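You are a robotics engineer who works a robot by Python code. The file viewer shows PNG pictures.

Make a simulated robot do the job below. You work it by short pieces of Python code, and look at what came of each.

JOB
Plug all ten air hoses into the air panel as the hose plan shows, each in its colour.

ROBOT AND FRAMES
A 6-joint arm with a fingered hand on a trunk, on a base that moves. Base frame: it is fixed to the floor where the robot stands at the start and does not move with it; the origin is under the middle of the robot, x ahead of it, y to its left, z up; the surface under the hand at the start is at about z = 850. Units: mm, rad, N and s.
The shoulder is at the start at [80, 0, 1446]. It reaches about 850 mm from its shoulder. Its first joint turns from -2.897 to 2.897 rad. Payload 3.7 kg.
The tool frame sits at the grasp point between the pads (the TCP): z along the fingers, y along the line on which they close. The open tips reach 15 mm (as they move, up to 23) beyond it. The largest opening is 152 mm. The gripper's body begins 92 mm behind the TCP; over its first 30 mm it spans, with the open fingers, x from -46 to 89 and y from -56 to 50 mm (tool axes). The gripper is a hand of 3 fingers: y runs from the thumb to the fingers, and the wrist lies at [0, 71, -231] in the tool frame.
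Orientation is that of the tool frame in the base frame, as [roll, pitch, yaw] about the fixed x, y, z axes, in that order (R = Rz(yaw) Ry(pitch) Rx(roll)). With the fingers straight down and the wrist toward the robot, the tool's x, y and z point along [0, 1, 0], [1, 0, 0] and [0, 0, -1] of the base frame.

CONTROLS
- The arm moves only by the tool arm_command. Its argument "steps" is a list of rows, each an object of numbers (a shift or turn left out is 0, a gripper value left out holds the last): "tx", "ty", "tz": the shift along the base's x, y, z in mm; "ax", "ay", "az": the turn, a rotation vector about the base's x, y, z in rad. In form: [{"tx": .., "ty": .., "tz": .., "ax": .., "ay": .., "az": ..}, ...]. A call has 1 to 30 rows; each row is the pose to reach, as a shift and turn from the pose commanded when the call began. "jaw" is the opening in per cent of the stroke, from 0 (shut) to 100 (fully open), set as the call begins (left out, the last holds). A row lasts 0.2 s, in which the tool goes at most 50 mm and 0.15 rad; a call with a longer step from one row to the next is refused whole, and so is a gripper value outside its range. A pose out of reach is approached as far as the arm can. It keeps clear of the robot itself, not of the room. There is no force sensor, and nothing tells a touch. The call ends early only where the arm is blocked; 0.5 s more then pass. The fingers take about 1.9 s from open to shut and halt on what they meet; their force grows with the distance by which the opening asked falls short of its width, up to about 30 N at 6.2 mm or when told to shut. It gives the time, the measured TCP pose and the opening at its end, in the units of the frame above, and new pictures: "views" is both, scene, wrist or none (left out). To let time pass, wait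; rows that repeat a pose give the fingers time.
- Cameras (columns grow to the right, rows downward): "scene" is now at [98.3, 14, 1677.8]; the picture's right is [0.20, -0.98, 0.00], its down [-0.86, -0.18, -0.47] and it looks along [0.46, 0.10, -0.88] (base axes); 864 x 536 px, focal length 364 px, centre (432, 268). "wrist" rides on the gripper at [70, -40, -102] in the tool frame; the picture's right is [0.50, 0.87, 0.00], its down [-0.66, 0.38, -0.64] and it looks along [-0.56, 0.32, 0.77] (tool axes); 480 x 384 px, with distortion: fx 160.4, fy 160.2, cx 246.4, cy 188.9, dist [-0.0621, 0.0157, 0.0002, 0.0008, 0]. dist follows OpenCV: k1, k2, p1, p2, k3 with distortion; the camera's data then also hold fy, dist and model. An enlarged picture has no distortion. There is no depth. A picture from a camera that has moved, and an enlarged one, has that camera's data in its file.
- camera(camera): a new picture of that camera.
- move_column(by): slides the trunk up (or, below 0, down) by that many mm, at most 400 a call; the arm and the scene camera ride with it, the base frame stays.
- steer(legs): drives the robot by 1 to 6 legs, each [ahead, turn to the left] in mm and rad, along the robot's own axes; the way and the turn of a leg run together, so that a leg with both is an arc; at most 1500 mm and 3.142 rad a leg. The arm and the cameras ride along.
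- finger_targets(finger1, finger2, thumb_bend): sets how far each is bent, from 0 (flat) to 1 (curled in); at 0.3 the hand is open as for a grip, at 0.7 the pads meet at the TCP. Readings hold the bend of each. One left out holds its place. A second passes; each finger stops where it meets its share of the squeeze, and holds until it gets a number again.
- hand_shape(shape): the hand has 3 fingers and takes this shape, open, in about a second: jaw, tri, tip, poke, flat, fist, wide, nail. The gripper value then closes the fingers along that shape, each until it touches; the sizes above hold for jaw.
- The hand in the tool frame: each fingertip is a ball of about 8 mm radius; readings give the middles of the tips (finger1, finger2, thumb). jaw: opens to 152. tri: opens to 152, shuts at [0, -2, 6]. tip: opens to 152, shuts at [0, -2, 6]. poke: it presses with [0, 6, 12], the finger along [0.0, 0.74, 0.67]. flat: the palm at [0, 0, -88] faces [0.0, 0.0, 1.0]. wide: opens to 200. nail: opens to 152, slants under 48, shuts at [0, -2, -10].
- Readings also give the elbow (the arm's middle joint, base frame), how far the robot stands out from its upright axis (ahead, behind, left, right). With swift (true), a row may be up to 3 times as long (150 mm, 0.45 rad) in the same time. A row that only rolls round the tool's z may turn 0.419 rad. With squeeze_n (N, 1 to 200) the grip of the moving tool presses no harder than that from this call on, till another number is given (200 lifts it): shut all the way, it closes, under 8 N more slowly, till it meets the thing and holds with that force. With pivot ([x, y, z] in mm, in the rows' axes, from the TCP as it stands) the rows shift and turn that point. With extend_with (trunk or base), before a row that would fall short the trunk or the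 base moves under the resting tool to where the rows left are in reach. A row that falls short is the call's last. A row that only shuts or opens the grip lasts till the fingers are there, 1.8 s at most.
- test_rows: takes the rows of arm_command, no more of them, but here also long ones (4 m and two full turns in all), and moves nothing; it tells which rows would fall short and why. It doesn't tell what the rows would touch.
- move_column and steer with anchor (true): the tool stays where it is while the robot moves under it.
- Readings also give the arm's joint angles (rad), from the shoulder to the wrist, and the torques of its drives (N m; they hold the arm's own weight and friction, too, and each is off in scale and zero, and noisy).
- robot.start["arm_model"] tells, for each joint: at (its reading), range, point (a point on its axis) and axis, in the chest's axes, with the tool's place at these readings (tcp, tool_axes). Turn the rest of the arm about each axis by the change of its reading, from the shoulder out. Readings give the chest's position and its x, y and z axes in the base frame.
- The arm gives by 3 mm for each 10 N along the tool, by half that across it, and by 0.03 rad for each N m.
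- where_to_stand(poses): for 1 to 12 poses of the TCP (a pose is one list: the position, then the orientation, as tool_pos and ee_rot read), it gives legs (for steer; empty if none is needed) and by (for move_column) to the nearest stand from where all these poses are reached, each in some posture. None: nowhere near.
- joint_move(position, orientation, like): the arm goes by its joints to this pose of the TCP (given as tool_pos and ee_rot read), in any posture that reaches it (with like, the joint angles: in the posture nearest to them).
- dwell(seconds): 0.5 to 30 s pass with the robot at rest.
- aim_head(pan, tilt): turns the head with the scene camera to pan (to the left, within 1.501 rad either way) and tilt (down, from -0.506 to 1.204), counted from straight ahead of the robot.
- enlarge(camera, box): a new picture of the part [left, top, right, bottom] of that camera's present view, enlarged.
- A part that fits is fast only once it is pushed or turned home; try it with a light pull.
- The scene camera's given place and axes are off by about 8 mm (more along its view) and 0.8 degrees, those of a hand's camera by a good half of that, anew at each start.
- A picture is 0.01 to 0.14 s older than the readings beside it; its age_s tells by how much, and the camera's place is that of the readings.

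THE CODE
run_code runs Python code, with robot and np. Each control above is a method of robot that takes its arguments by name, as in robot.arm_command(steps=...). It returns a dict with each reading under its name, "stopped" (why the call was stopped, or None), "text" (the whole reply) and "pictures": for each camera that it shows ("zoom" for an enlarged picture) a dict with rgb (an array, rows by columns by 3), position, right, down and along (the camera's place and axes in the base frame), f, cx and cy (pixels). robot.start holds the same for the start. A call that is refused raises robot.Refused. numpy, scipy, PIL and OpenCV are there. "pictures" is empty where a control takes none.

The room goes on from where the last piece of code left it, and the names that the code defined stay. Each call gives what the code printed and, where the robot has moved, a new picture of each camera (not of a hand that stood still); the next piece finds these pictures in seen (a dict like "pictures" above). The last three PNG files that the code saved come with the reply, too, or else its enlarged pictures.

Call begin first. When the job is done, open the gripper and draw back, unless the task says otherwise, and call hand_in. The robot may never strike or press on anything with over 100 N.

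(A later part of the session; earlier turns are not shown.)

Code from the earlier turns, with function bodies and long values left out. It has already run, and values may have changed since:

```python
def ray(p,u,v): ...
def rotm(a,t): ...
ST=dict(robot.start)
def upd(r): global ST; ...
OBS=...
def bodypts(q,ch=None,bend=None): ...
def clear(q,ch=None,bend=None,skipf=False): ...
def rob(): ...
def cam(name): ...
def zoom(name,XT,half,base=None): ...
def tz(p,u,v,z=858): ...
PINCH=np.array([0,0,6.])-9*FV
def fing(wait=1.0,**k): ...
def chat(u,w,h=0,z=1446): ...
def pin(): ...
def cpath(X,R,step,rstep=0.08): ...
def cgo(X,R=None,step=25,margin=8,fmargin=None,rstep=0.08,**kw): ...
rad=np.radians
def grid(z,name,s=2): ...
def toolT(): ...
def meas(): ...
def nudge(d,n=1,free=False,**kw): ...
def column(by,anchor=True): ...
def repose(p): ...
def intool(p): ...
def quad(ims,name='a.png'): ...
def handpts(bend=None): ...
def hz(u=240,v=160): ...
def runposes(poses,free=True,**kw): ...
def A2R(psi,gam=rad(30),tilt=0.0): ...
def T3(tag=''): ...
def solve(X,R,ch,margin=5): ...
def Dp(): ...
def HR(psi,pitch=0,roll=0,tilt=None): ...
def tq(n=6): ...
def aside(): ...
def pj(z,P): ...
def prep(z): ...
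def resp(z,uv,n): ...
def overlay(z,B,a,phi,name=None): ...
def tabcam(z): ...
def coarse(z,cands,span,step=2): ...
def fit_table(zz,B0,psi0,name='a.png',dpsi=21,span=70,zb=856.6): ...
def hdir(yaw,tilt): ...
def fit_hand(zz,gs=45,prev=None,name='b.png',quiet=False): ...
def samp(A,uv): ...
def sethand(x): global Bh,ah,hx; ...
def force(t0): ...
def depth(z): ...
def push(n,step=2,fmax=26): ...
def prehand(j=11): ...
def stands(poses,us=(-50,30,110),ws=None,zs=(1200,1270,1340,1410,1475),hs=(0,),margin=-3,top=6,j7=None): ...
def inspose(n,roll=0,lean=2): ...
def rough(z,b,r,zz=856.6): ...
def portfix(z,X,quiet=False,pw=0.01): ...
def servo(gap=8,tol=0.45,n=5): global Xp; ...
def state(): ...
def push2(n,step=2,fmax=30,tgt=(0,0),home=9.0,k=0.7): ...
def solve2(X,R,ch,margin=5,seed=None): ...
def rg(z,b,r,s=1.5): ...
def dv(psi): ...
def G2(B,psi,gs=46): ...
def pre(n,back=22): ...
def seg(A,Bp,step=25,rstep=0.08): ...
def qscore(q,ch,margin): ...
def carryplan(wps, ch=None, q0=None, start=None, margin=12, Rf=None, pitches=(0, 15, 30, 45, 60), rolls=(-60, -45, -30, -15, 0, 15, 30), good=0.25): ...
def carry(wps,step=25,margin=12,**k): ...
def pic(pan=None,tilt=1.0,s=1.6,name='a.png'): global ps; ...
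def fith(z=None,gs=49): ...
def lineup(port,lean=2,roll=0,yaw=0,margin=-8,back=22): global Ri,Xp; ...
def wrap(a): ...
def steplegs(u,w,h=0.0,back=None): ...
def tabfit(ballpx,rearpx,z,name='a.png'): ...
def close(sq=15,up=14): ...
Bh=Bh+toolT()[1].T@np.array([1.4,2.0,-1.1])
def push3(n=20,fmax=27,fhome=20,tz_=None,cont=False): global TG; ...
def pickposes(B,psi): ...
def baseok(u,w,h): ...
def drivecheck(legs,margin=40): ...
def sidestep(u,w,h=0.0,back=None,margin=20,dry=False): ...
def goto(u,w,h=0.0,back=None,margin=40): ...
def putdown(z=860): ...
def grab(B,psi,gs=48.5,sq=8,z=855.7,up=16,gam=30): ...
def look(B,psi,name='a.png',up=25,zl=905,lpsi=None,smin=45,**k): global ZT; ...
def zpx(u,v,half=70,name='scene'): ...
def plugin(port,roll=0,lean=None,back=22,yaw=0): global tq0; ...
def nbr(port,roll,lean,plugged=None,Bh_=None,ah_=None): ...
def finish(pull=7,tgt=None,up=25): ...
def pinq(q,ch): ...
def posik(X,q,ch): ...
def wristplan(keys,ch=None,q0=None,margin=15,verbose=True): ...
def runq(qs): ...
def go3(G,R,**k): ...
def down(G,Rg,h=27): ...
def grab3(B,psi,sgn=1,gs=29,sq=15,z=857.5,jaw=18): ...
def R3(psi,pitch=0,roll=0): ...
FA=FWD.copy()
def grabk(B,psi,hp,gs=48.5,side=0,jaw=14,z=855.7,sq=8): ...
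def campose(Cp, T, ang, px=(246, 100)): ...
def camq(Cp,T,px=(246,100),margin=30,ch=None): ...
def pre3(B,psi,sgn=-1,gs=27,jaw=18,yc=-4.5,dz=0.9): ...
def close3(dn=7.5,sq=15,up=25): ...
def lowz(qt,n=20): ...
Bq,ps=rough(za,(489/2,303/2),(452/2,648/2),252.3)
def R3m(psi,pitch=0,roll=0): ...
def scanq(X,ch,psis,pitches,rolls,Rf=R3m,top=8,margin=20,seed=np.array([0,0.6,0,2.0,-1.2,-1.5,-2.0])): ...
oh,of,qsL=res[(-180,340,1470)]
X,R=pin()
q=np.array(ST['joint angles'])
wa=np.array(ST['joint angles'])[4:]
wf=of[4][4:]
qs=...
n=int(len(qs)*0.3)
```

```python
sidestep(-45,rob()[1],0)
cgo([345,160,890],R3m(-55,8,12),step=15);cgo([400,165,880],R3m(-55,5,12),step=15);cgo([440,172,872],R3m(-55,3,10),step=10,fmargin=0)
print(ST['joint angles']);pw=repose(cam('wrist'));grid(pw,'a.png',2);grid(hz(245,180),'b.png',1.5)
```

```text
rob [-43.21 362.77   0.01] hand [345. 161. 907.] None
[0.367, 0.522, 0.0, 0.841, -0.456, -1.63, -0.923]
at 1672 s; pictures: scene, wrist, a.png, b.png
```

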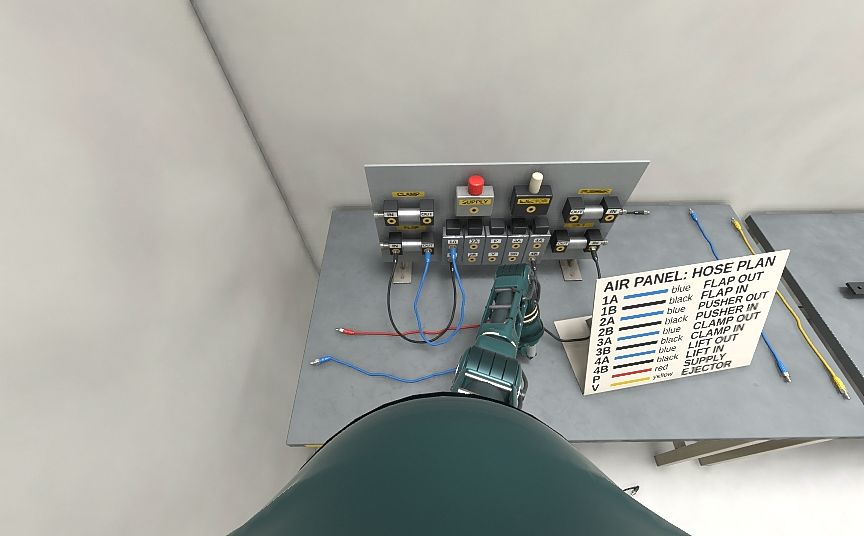

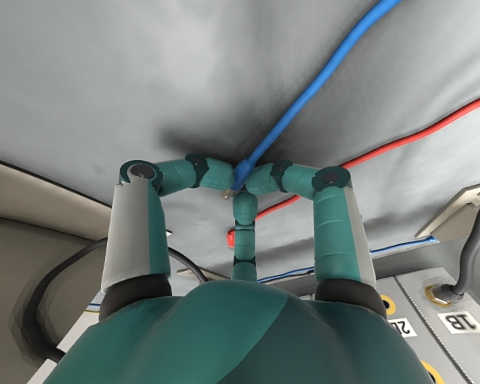

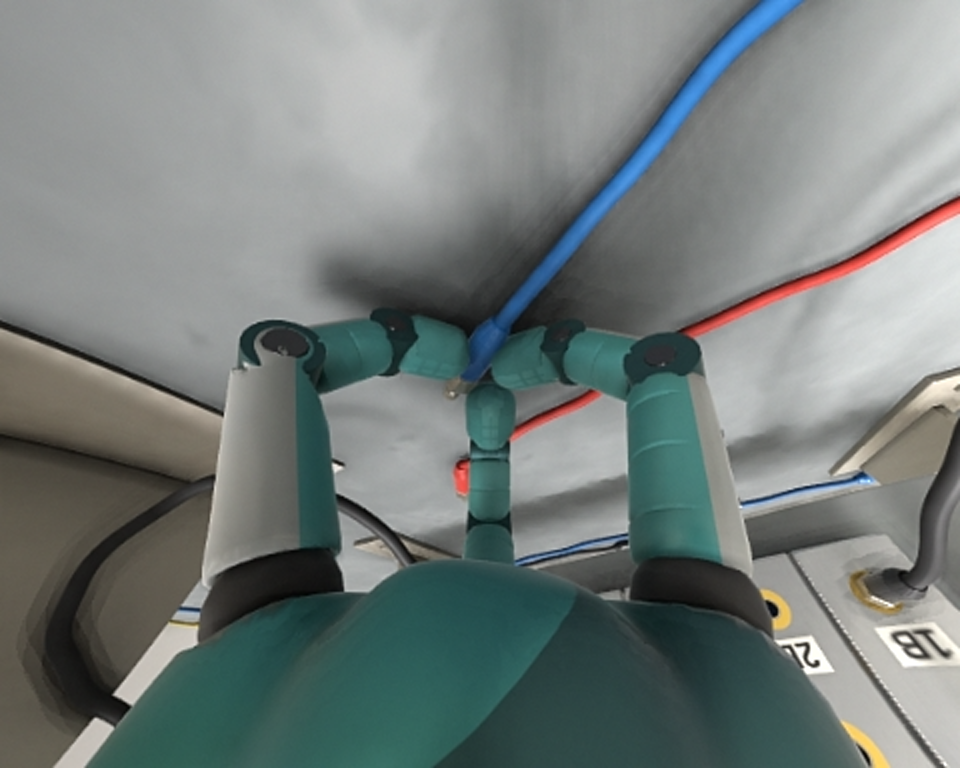

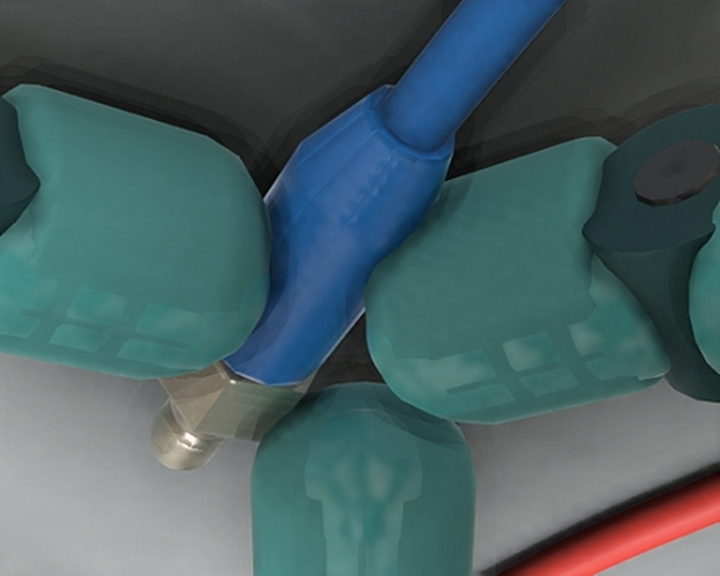

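```python
FWD=FA.copy()
nudge([0,0,-6],2);upd(robot.arm_command(steps=[{}]*3,jaw=19,squeeze_n=200));nudge([0,0,35],3);prehand()
B,psi=look(np.array([454,152,856.6]),rad(-55),up=5,name='c.png');print(B.round(1),np.degrees(psi))
H=handpts();print(np.round(H[:27],1))
```

```text
29.2 1678.9 27.2 [1.0, 0.71, 0.58] [[-18.3, -10.5, -47.8], [-14.7, 8.3, -9.8], [0.9, -16.4, -9.7]]
table fit [454.3 154.5 855.1] psi -55.0 pitch 0.9 score 72
[454.3 154.5 855.1] -55.02531307133873
[[ 24.9  14.4 -68.9  11.3]
 [ 21.1  12.2 -49.7  10.7]
 [ 17.3  10.  -30.   10. ]
 [  8.7   5.  -30.    9.7]
 [  0.2   0.1 -30.    9.3]
 [ -8.7  -5.  -30.    9. ]
 [-11.8  -6.8 -35.9   8.7]
 [-15.   -8.7 -41.7   8.3]
 [-18.3 -10.5 -47.8   8. ]
 [-36.   20.8 -70.1  11.3]
 [-43.4  25.  -52.2  10.7]
 [-51.   29.4 -33.8  10. ]
 [-44.4  25.6 -26.9   9.7]
 [-37.8  21.9 -19.9   9.3]
 [-31.1  17.9 -12.8   9. ]
 [-25.6  14.8 -11.8   8.7]
 [-20.2  11.7 -10.8   8.3]
 [-14.6   8.4  -9.8   8. ]
 [  0.  -41.4 -70.1  11.3]
 [  0.  -49.8 -52.2  10.7]
 [  0.  -58.4 -33.7  10. ]
 [  0.  -50.8 -26.8   9.7]
 [  0.  -43.2 -19.8   9.3]
 [  0.  -35.4 -12.7   9. ]
 [  0.  -29.1 -11.7   8.7]
 [  0.  -22.9 -10.7   8.3]
 [  0.  -16.4  -9.7   8. ]]
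at 1681 s; pictures: scene, wrist, c.png
```

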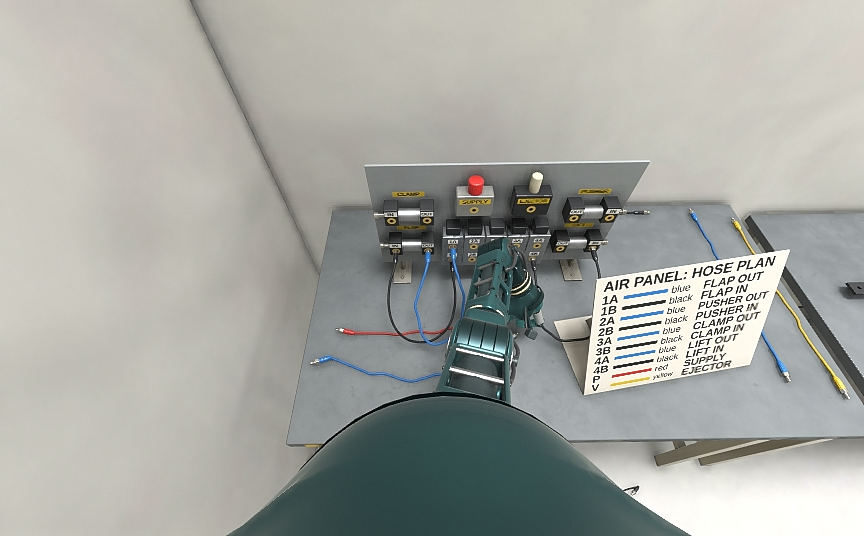

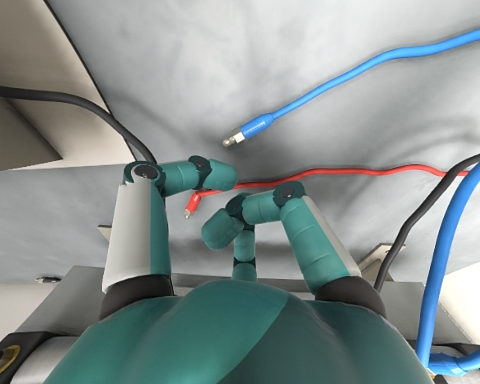

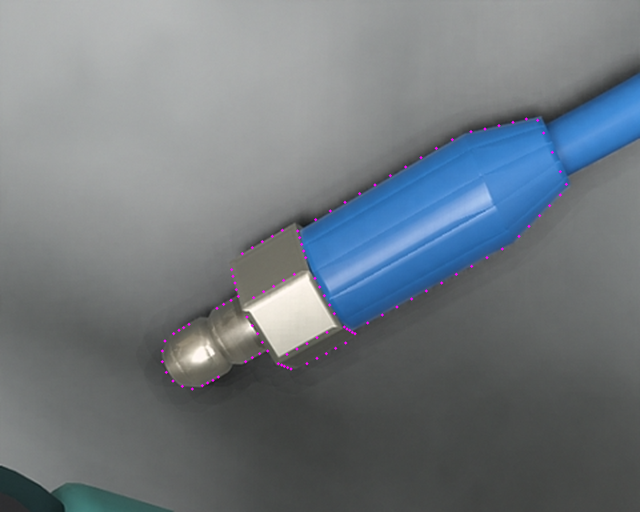

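```python
def fit_hand2(zz,gs=36,tl0=15,name='b.png',prev=None,quiet=False):
    t=np.array(ST['fingertips']);M=(t[1]+t[2])/2;z=prep(intool(zz));best=None;starts=[] if prev is None else [prev]
    cands=[(M+[0,0,2]+gs*hdir(rad(y),rad(tl)),hdir(rad(y),rad(tl)),ph) for y in (24,30,36) for tl in (tl0-8,tl0,tl0+8) for ph in (0,0.26,0.52,0.79)]
    for sc,off,B_,a,ph in coarse(z,cands,44,2)[:5]:
        uv=pj(z,B_[None])[0]+off;o,dd=ray(z,*uv);B_=o+dd*np.linalg.norm(B_-o);starts.append(np.r_[B_,np.arctan2(-a[1],-a[0]),np.arcsin(a[2]),ph])
    for x0 in starts:
        x,s=fit_hand(zz,prev=x0,name=None,quiet=True)
        if best is None or s>best[1]: best=(x,s)
    x,s=fit_hand(zz,prev=best[0],name=name,quiet=quiet);sethand(x);return s
def grabt(B,psi,gs=36,tilt=15,sq=20,z=857.0,j=14,tg=0.8):
    prehand(j);t=np.array(ST['fingertips']);Rg=A2R(psi,rad(30),rad(tilt));G=B-gs*dv(psi);G[2]=z
    Mc=np.array([-6.9,-4.0,-9.8]);G=G+Rg@(PINCH-Mc)
    cgo(G+[0,0,27],Rg);cgo(G+[0,0,7],Rg,step=7,fmargin=-8);t0=tq(1);nudge([0,0,-7],3);ims=[hz(218,192)['rgb']];print('z',meas()[2].round(1),force(t0).round(0))
    upd(robot.arm_command(steps=[{'tz':0.01}],squeeze_n=sq));fing(finger2=tg,thumb_bend=tg,wait=1);T3(Dp());ims.append(hz(218,192)['rgb'])
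    nudge([0,0,25],4);T3(Dp());zz=hz(218,192);ims+=[zz['rgb'],cam('wrist')['rgb']];quad(ims);return fit_hand2(zz,gs,tilt)
grabt(B,psi)
```

```text
32.2 1684.8 27.7 [1.0, 0.7, 0.56] [[-18.8, -9.7, -46.7], [-17.0, 8.2, -9.4], [-0.7, -19.6, -9.8]]
z 858.0 [ 1.  0. -2.]
23.5 1690.7 33.4 [1.0, 0.72, 0.61] [[-18.8, -9.7, -46.7], [-8.8, 4.7, -3.1], [-0.1, -17.1, -2.9]]
22.2 1691.9 34.6 [1.0, 0.71, 0.61] [[-18.8, -9.7, -46.7], [-7.4, 4.3, 1.9], [0.0, -16.3, -1.7]]
hand fit [-33.8 -18.3  11.8] yaw 21.3 tilt 11.2 gs 34.2 off [ 1.1 -0.1  5. ] score 45
at 1692 s; pictures: scene, wrist, a.png, b.png
```

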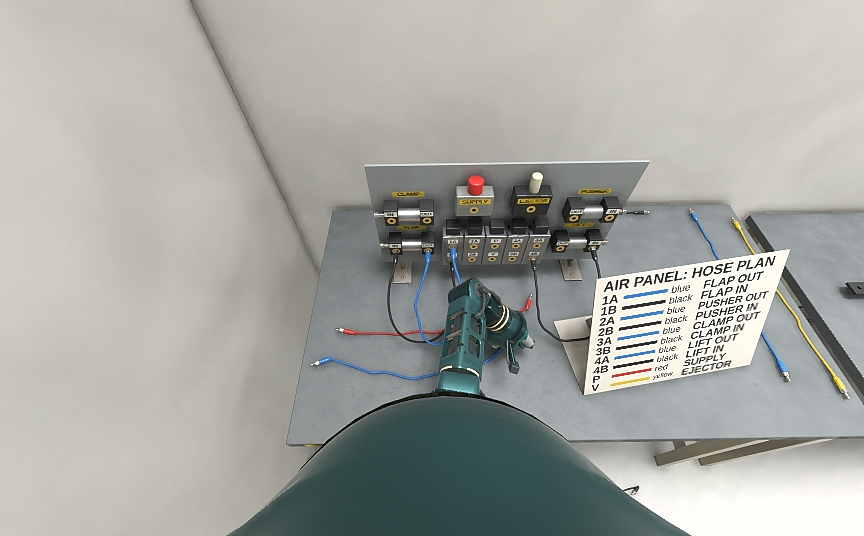

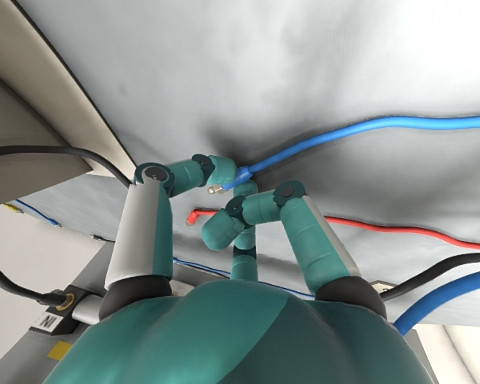

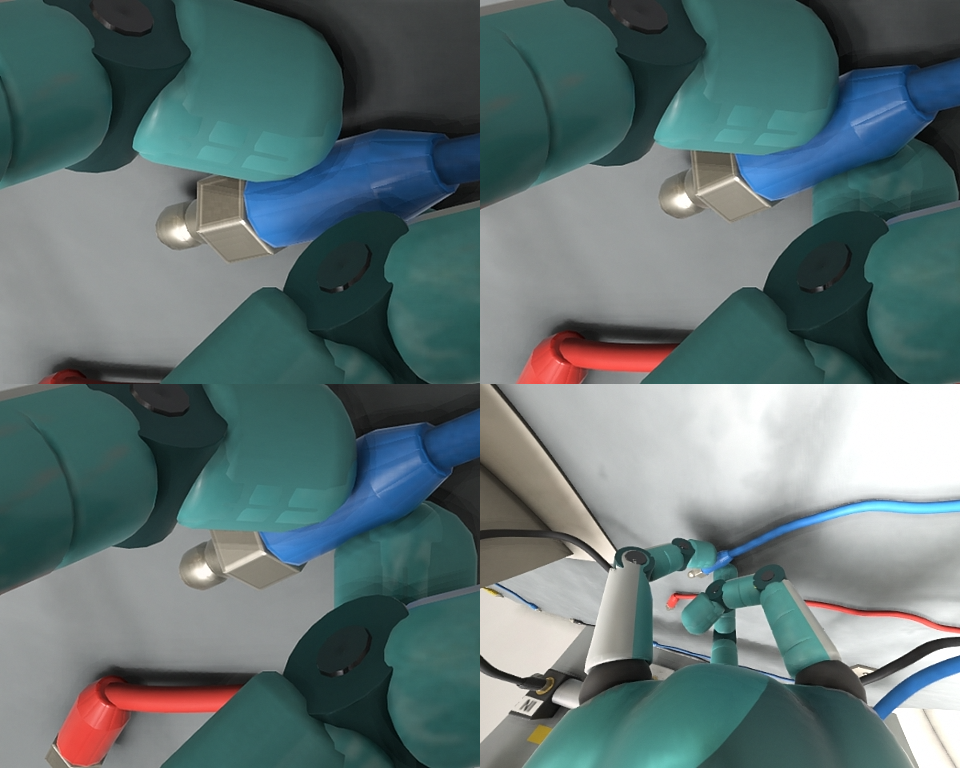

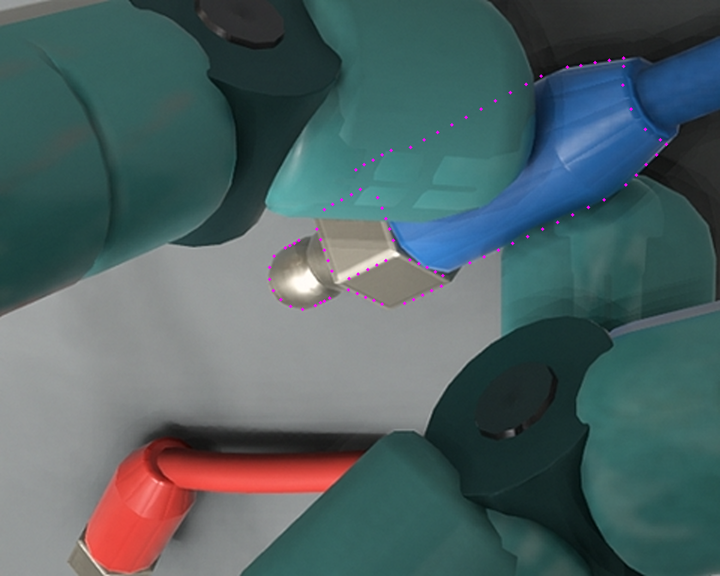

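```python
X,R=pin();ball=toolT()[0]+R@Bh;print(ball.round(1),X.round(1))
nudge([0,0,858.5-ball[2]],3);fing(finger2=0.62,thumb_bend=0.55,wait=0.5);T3(Dp());nudge([0,0,40],4)
for f2,th in ((0.6,0.6),(0.62,0.6),(0.64,0.62),(0.66,0.64),(0.68,0.66),(0.6,0.58)):
    fing(finger2=f2,thumb_bend=th,wait=0.5);T3((f2,th,Dp()))
grid(hz(218,170),'a.png',1.5)
```

```text
[454.7 155.7 869. ] [433.1 184.7 881.9]
44.5 1694.7 38.4 [1.0, 0.63, 0.56] [[-18.8, -9.7, -46.7], [-19.9, 11.1, 5.2], [0.0, -28.3, -0.1]]
(0.6, 0.6, np.float64(42.2)) 1697.3 35.5 [1.0, 0.6, 0.61] [[-18.8, -9.7, -46.7], [-24.4, 14.1, 6.0], [0.1, -19.5, -1.4]]
(0.62, 0.6, np.float64(38.7)) 1698.7 35.5 [1.0, 0.62, 0.61] [[-18.8, -9.7, -46.7], [-20.9, 12.0, 6.4], [0.1, -19.5, -1.4]]
(0.64, 0.62, np.float64(31.8)) 1700.1 34.9 [1.0, 0.64, 0.63] [[-18.8, -9.7, -46.7], [-17.5, 10.1, 5.8], [-0.7, -15.9, -1.5]]
(0.66, 0.64, np.float64(25.1)) 1701.5 35.5 [1.0, 0.66, 0.65] [[-18.8, -9.7, -46.7], [-14.2, 7.8, 6.6], [0.4, -11.5, -0.1]]
(0.68, 0.66, np.float64(20.6)) 1702.9 34.8 [1.0, 0.68, 0.67] [[-18.8, -9.7, -46.7], [-10.9, 7.0, 5.4], [0.0, -9.0, -1.7]]
(0.6, 0.58, np.float64(45.0)) 1704.4 37.6 [1.0, 0.6, 0.58] [[-18.8, -9.7, -46.7], [-23.6, 14.1, 5.9], [-0.4, -24.0, 0.0]]
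at 1704 s; pictures: scene, wrist, a.png
```

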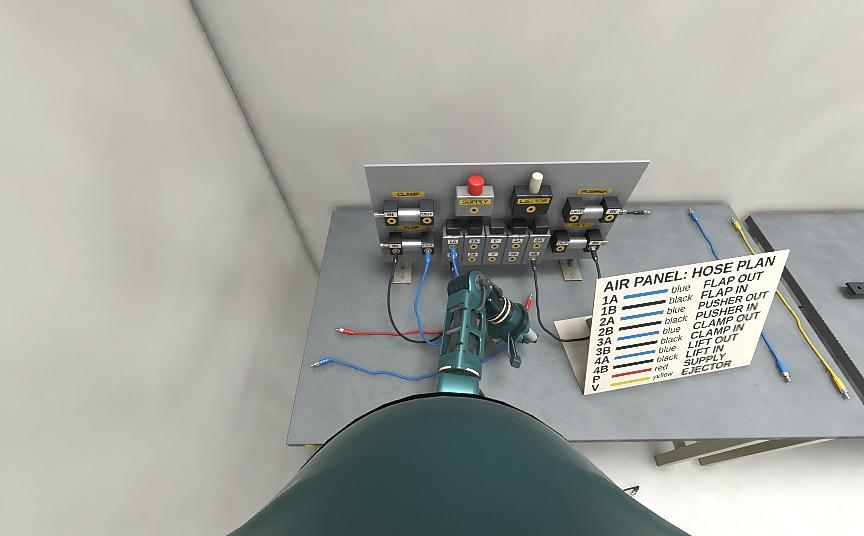

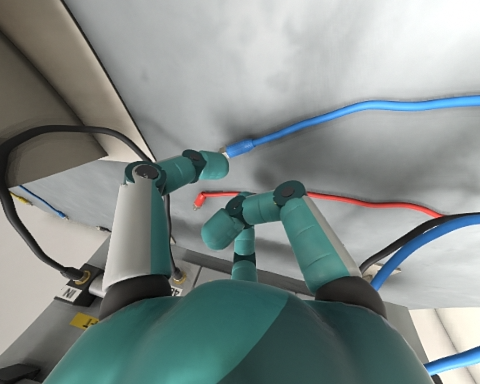

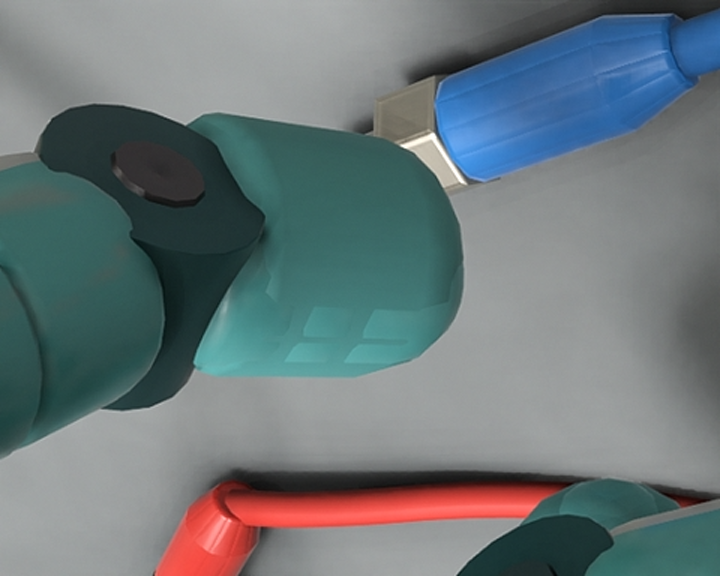

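```python
MC=np.array([-6.6,-3.8,2.6])
def pret():
    fing(finger1=1.0,finger2=0.63,thumb_bend=0.59,wait=0.5)
def RT2(psi,tilt=12,roll=14):
    return rotm(dv(psi),rad(roll))@A2R(psi,rad(30),rad(tilt))
def grabt(B,psi,gs=35,tilt=12,sq=20,z=857.5,tg=0.8,up=25):
    pret();Rg=RT2(psi,tilt);G=B-gs*dv(psi);G[2]=z;G=G+Rg@(PINCH-MC)
    cgo(G+[0,0,27],Rg);cgo(G+[0,0,7],Rg,step=7,fmargin=-8);t0=tq(1);nudge([0,0,-7],3);ims=[hz(218,180)['rgb']];print('dz',(meas()-G).round(1),force(t0).round(0));T3(Dp())
    upd(robot.arm_command(steps=[{'tz':0.01}],squeeze_n=sq));fing(finger2=tg,thumb_bend=tg,wait=1);T3(Dp());ims.append(hz(218,180)['rgb']);print(force(t0).round(0))
    nudge([0,0,up],4);T3(Dp());zz=hz(218,185);ims+=[zz['rgb'],cam('wrist')['rgb']];quad(ims);return fit_hand2(zz,gs,tilt)
B,psi=look(B,psi,up=5,name='c.png')
grabt(B,psi)
```

```text
table fit [448.5 146.6 854.4] psi -56.7 pitch 0.4 score 67
dz [-0.1  0.7 -1. ] [-1.  1. -1.]
38.4 1711.6 33.3 [1.0, 0.63, 0.59] [[-18.8, -9.7, -46.7], [-19.4, 11.5, 6.3], [0.8, -19.9, -2.5]]
17.5 1714.6 30.5 [1.0, 0.73, 0.82] [[-18.2, -10.1, -48.0], [-4.4, 2.4, -1.0], [-0.2, 13.4, -14.0]]
[-0.  0. -1.]
18.1 1715.8 29.9 [1.0, 0.74, 0.83] [[-18.2, -10.1, -48.0], [-3.2, 2.1, -0.2], [-0.2, 13.4, -14.0]]
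hand fit [-26.8 -20.5   9.9] yaw 44.4 tilt 21.7 gs 41.3 off [ 2.4 -1.5  1.7] score 5
at 1716 s; pictures: scene, wrist, c.png, a.png, b.png
```

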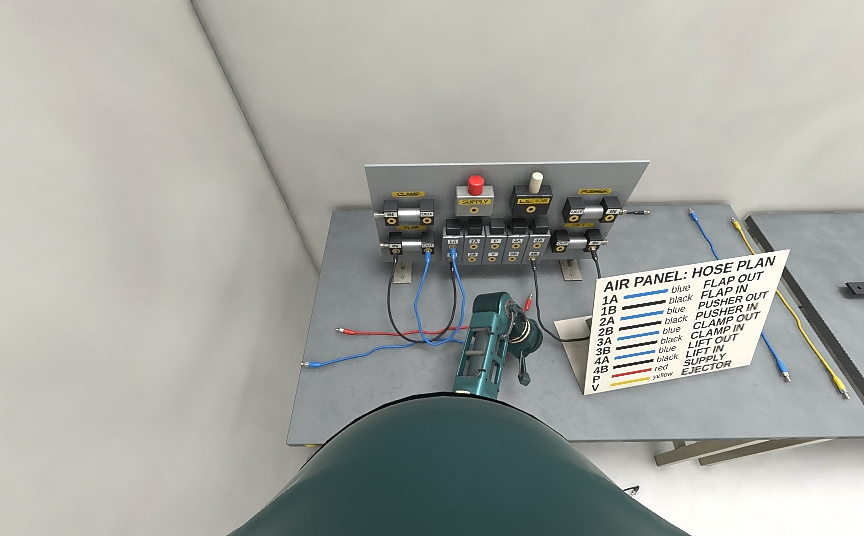

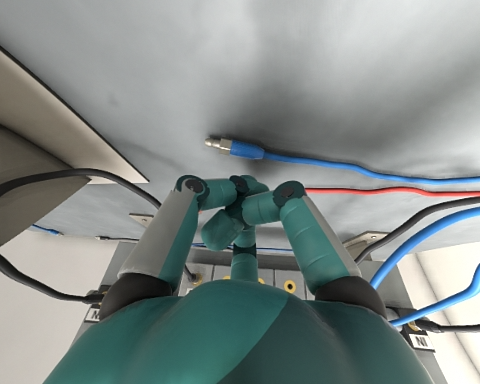

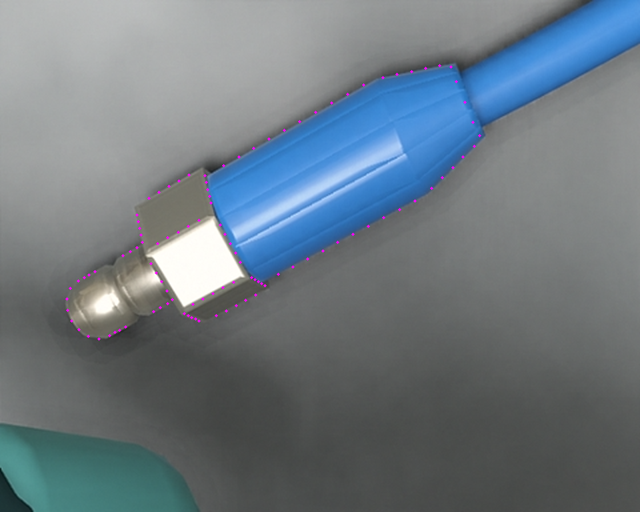

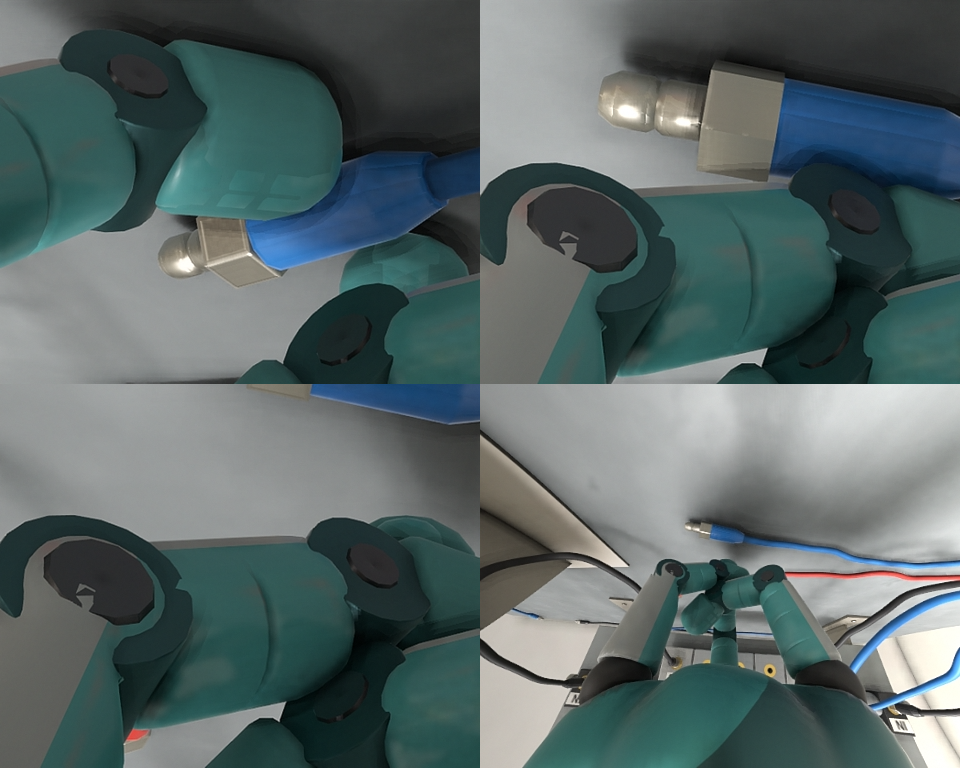

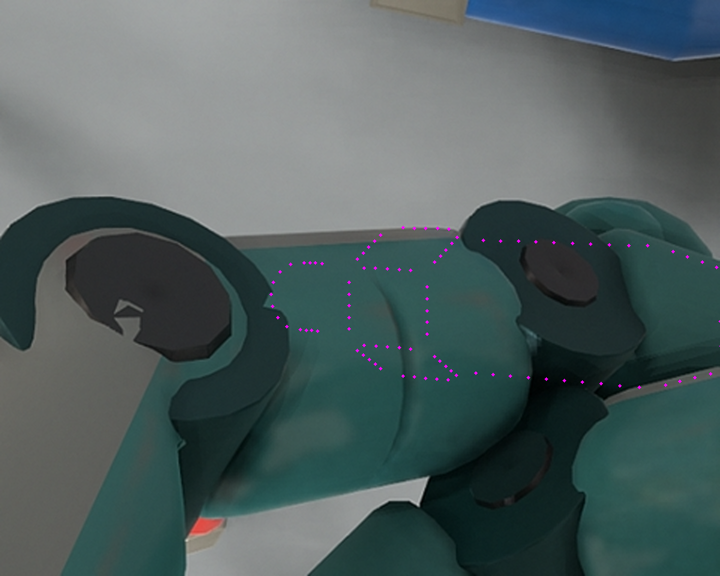

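```python
pw=repose(cam('wrist'));Bq,pq=rough(pw,(208,142),(263,155))
nudge([0,0,20],2);upd(robot.hand_shape(shape='nail'));prehand(14)
B,psi=look(Bq,pq,up=10,name='c.png')
```

```text
rough [408.9 148.6 856.6] -103.3 48.5
31.7 1721.8 27.0 [1.0, 0.71, 0.56] [[-18.1, -10.9, -46.9], [-15.4, 8.6, -9.7], [0.4, -18.9, -10.1]]
Traceback (most recent call last):
  File "code286", line 3, in <module>
    B,psi=look(Bq,pq,up=10,name='c.png')
          ~~~~^^^^^^^^^^^^^^^^^^^^^^^^^^
  File "code186", line 8, in look
    cgo(X,R,**k);global ZT;ZT=z=repose(zoom('wrist',M,40))
    ~~~^^^^^^^^^
  File "code30", line 26, in cgo
    poses=cpath(X,R,step,rstep);qs=track(poses)
                                   ~~~~~^^^^^^^
  File "code30", line 14, in track
    assert e<1.0,('unreachable',p.round(),q2.round(2),e)
           ^^^^^
AssertionError: ('unreachable', array([436., 153., 895.]), array([ 0.4 ,  0.89,  0.  ,  0.18, -0.42, -1.65, -0.59]), np.float64(1.4422951393208632))
at 1724 s; pictures: scene, wrist
```

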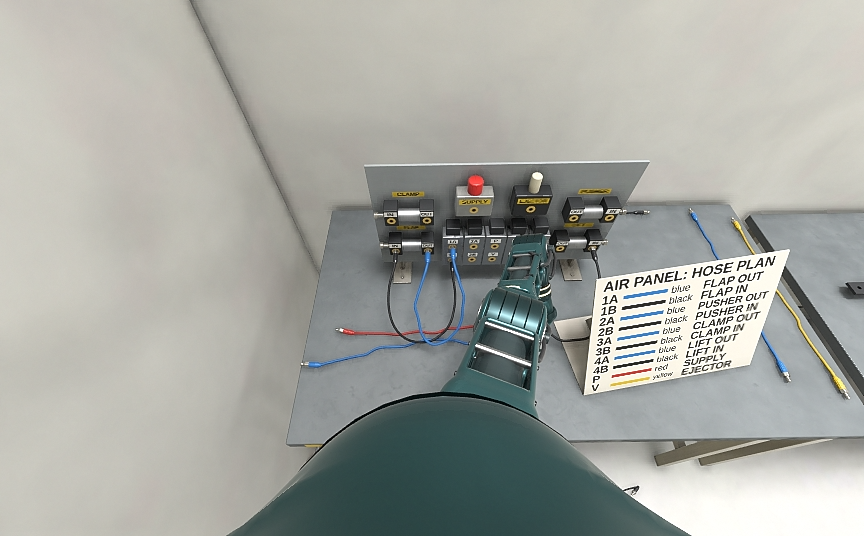

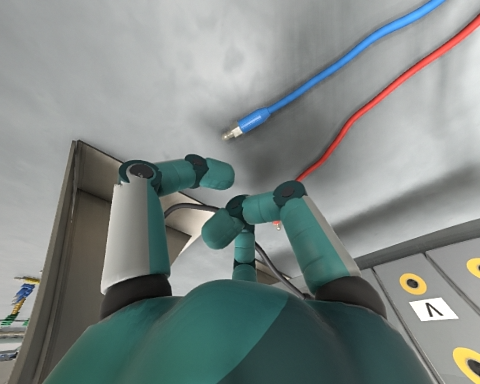

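```python
z=repose(zoom('wrist',Bq-22*dv(pq),36));B,psi,s=fit_table2(z,Bq,pq,'c.png')
r0=rob();print(ST['chest position'][2],ST['joint angles'])
for zc in (1470,1440,1410,1380):
    ch=chat(*r0,zc);print(zc,[(lambda b:None if b is None else (round(b[0],2),b[1].round(2)))(solve(G2(B,psi,36)+[0,0,dz],A2R(psi,rad(30),rad(12)),ch,-5)) for dz in (0,30)])
```

```text
table fit [408.2 149.8 856.5] psi -102.0 pitch 0.4 score 71
1467.9 [0.396, 0.794, 0.0, 0.45, -0.431, -1.799, -0.658]
1470 [None, (0.17, array([ 0.23,  0.67,  0.  ,  0.53, -0.52, -1.83, -0.44]))]
1440 [(0.17, array([ 0.23,  0.67,  0.  ,  0.53, -0.52, -1.83, -0.44])), (0.0, array([ 0.23,  0.58,  0.  ,  0.81, -0.56, -2.01, -0.55]))]
1410 [(0.0, array([ 0.23,  0.58,  0.  ,  0.81, -0.56, -2.01, -0.55])), None]
1380 [None, None]
at 1724 s; pictures: c.png
```

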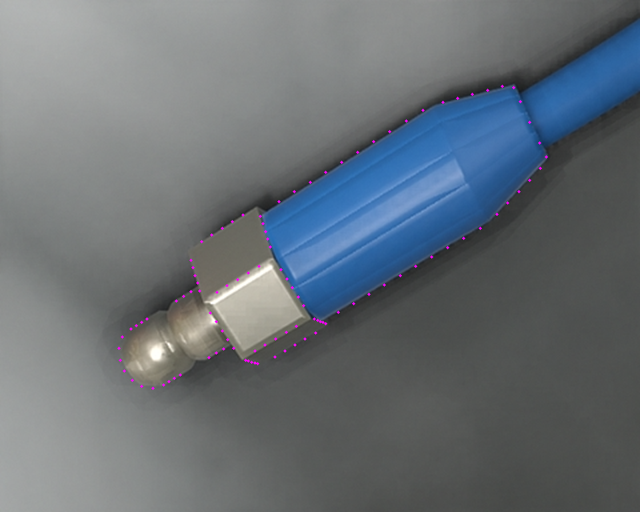

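```python
def grabn(B,psi,gs=36,tilt=12,sq=15,z=856.3,up=22,h=22,pre=True):
    if pre: prehand(14)
    Rg=A2R(psi,rad(30),rad(tilt));G=B-gs*dv(psi);G[2]=z;G=G+Rg@(PINCH-np.array([-6.9,-4.0,-9.8]))
    cgo(G+[0,0,h],Rg);cgo(G+[0,0,7],Rg,step=7,fmargin=-8);nudge([0,0,-7],3);ims=[hz(218,192)['rgb']];print('dz',(meas()-G).round(1))
    upd(robot.arm_command(steps=[{'tz':0.01}],jaw=0,squeeze_n=sq));T3(Dp());ims.append(hz(218,192)['rgb']);upd(robot.finger_targets(finger1=1.0));T3(Dp());nudge([0,0,up],3)
    for i in range(4):
        fing(finger1=1.0,wait=0)
        if ST['bend'][0]>0.98: break
    T3(Dp());zz=hz(218,192);ims+=[zz['rgb'],cam('wrist')['rgb']];quad(ims);return fit_hand2(zz,gs,tilt)
Rg=A2R(psi,rad(30),rad(12));cgo(G2(B,psi,36)+[0,0,40],Rg);column(-22,False);print(pin()[0].round())
grabn(B,psi,pre=False,h=20,up=20)
```

```text
[416. 184. 877.]
dz [ 0.  -0.8  2.4]
25.9 1729.0 5.2 [0.84, 0.72, 0.59] [[-8.3, -4.0, -20.2], [-13.4, 9.3, -9.7], [0.6, -12.5, -10.0]]
23.5 1730.0 2.2 [0.86, 0.72, 0.6] [[-9.7, -7.1, -22.3], [-12.8, 6.8, -9.7], [0.6, -12.5, -10.0]]
22.8 1733.6 26.8 [1.0, 0.72, 0.93] [[-18.1, -11.1, -47.1], [-14.1, 7.5, -9.4], [-0.2, -10.6, -10.1]]
hand fit [-36.1 -21.3  -3.8] yaw 34.7 tilt 2.3 gs 35.2 off [0.  0.3 4.5] score 46
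at 1734 s; pictures: scene, wrist, a.png, b.png
```

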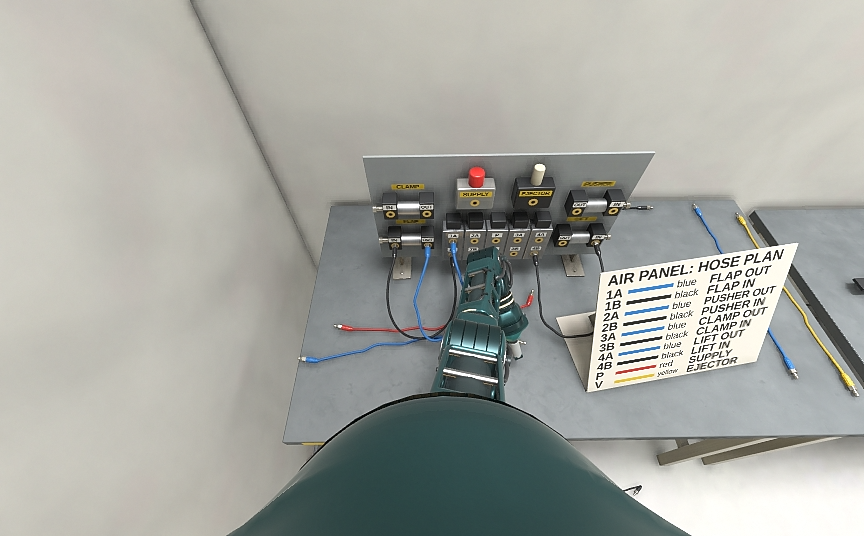

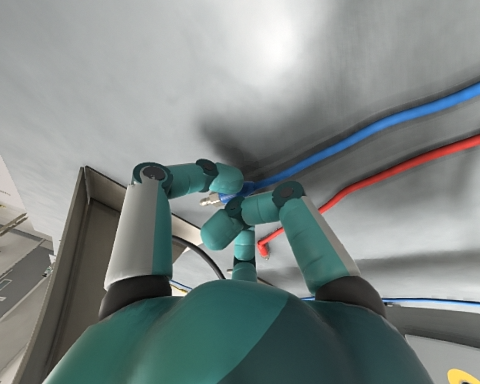

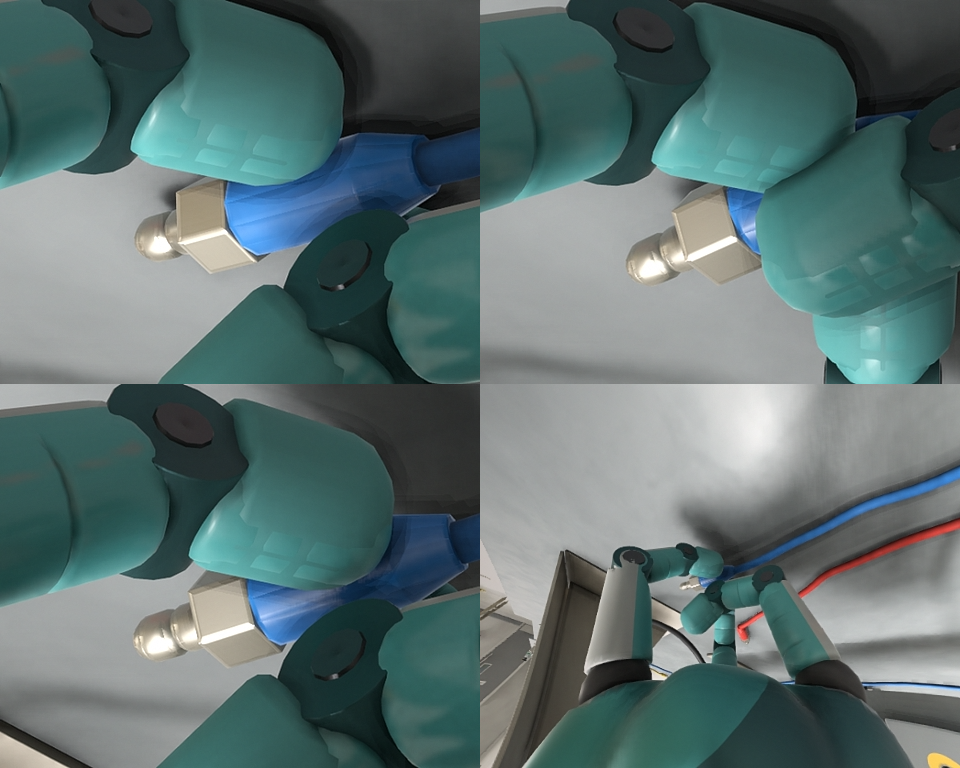

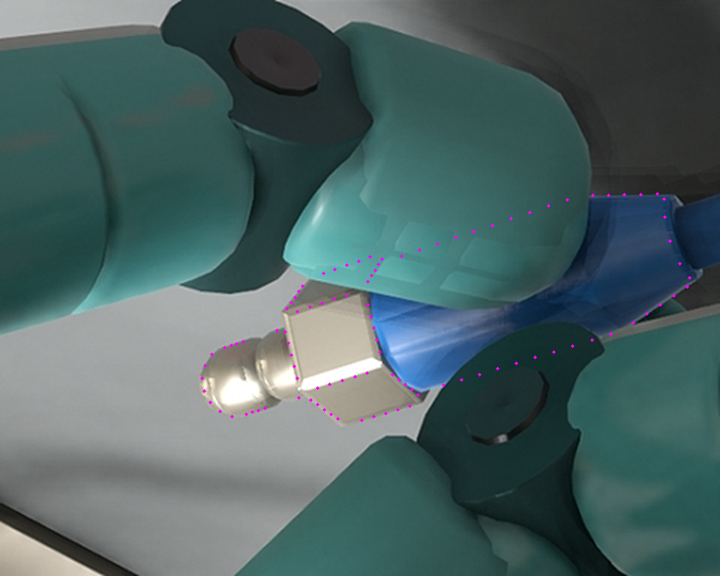

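```python
cgo([380,170,878],HR(-80,5,0),step=15);cgo([310,125,878],HR(-75,5,0),step=15)
column(22,True)
cgo([380,140,876],HR(-60,3,0),step=15);cgo([445,175,870],HR(-50,0,0),step=12,fmargin=0)
pw=repose(cam('wrist'));grid(pw,'a.png',2);print(ST['joint angles'])
```

```text
[0.271, 0.517, 0.0, 0.819, -0.703, -1.447, -1.356]
at 1741 s; pictures: scene, wrist, a.png
```

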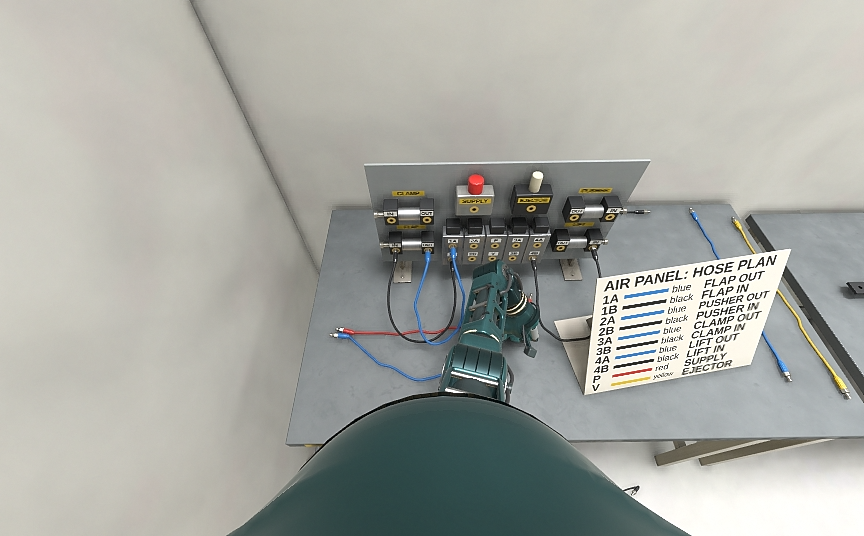

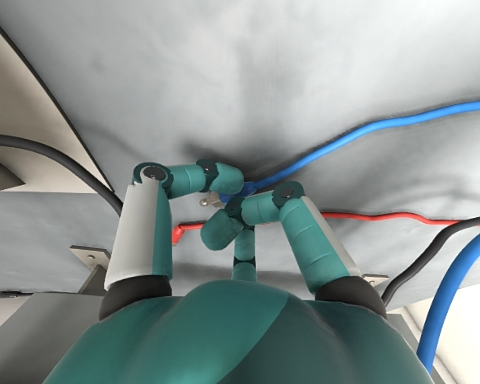

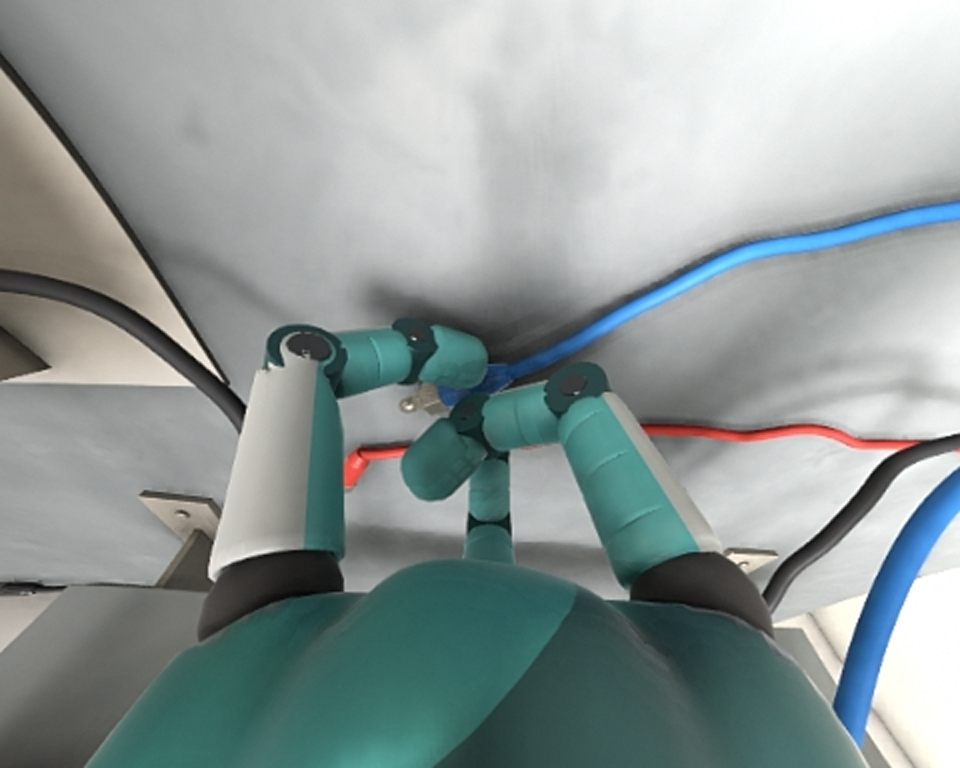

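```python
ball=toolT()[0]+toolT()[1]@Bh;putdown(861.5)
B,psi=look(np.r_[ball[:2],856.6],rad(-54),up=5,name='c.png');s=grab(B,psi)
```

```text
28.6 1748.5 27.2 [1.0, 0.72, 0.57] [[-19.0, -11.1, -46.9], [-14.5, 8.0, -10.5], [0.1, -16.6, -9.8]]
table fit [463.  155.4 855.3] psi -49.3 pitch 0.7 score 62
22.6 1753.9 3.5 [0.83, 0.73, 0.6] [[-6.6, -2.5, -19.0], [-10.7, 6.9, -10.0], [0.5, -12.7, -10.7]]
20.5 1758.6 25.4 [1.0, 0.74, 0.92] [[-18.6, -10.8, -45.4], [-9.8, 6.4, -10.9], [0.1, -11.6, -10.7]]
hand fit [-51.4 -27.5  -2.3] yaw 30.0 tilt 3.3 gs 53.2 off [-0.6  1.6  5.4] score 51
at 1759 s; pictures: scene, wrist, c.png, a.png, b.png
```

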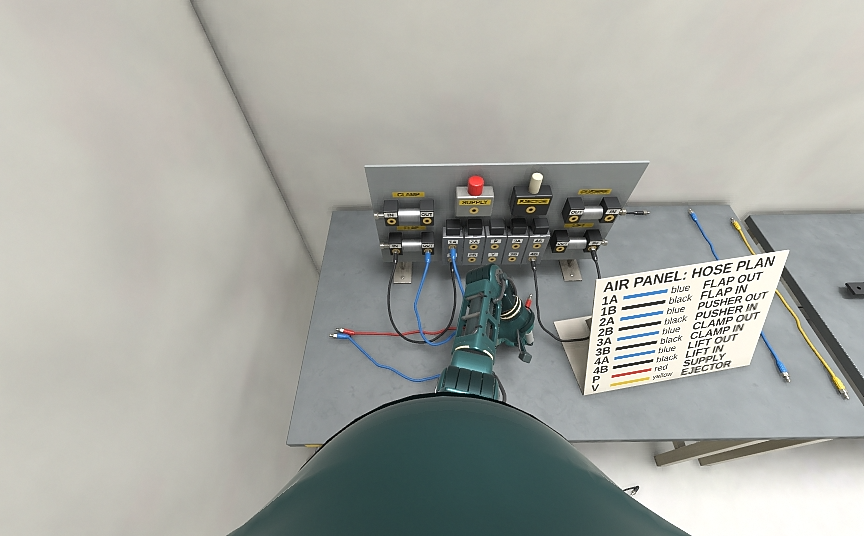

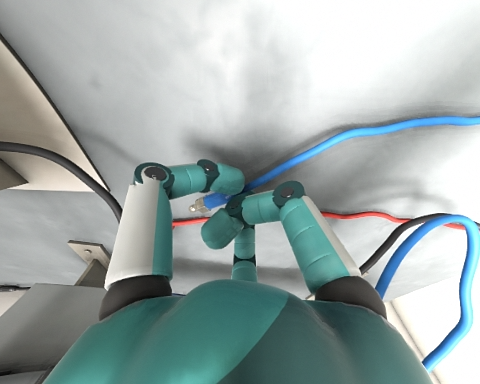

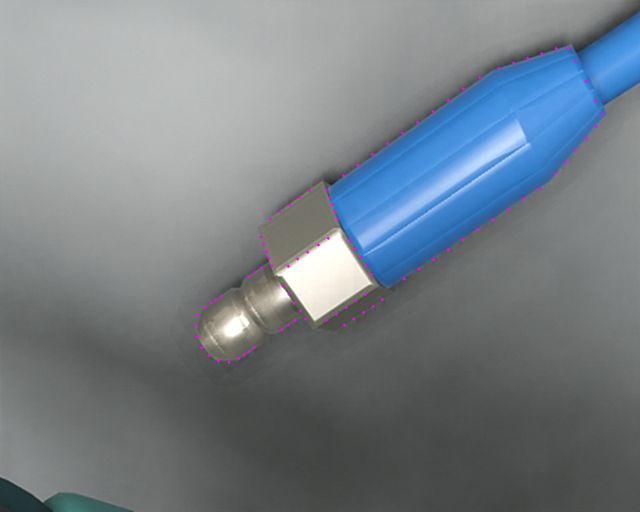

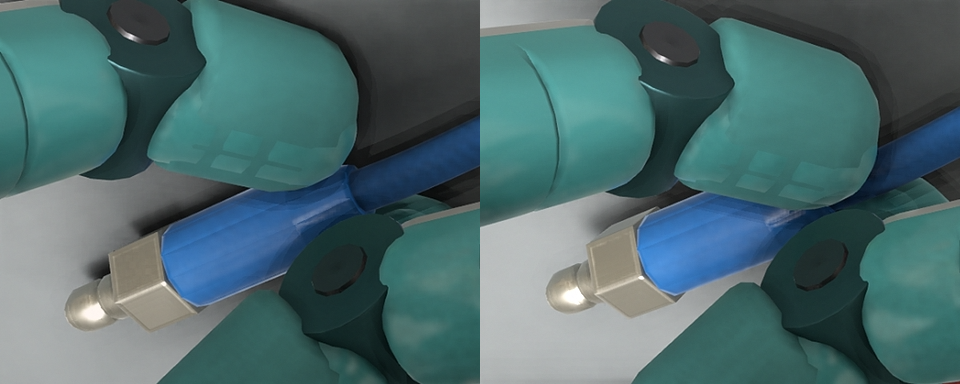

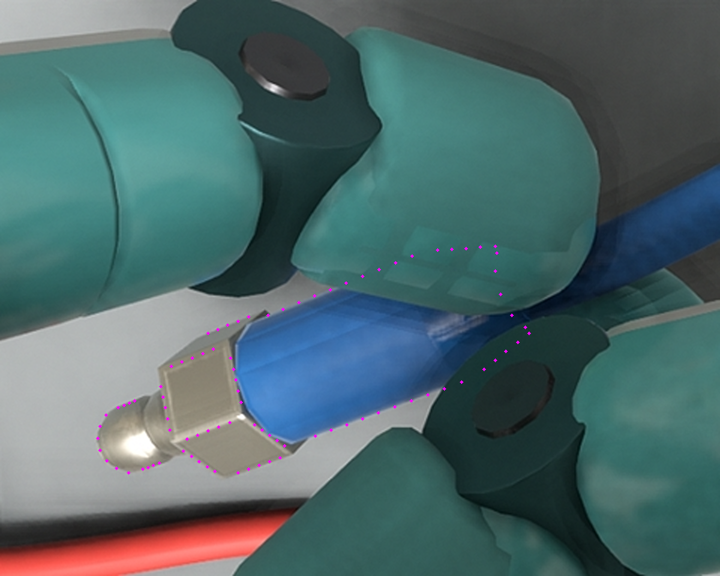

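```python
carry([((470,180,935),-38,12,0),((520,160,995),-20,12,-10),((548,125,1010),-3,6,-10)],step=15,margin=8)
print(pin()[0].round(),clear(np.array(ST['joint angles']),skipf=True));fith();print(nbr('4A',-10,4))
```

```text
[([470.0, 180.0, 935.0], -38, 12, 0, 0.5), ([520.0, 160.0, 995.0], -20, 12, -10, 0.61), ([548.0, 125.0, 1010.0], -3, 6, -10, 0.76)] [ 0.3   0.56  0.    1.2  -0.67 -1.14 -2.24]
[ 548.  125. 1010.] (14.5, 'sign', 44)
hand fit [-48.5 -28.6  -4.8] yaw 30.5 tilt 3.2 gs 51.1 off [ 0.3 -0.1  3.2] score 50
(39.4, '4B', 17)
at 1763 s; pictures: scene, wrist, b.png
```

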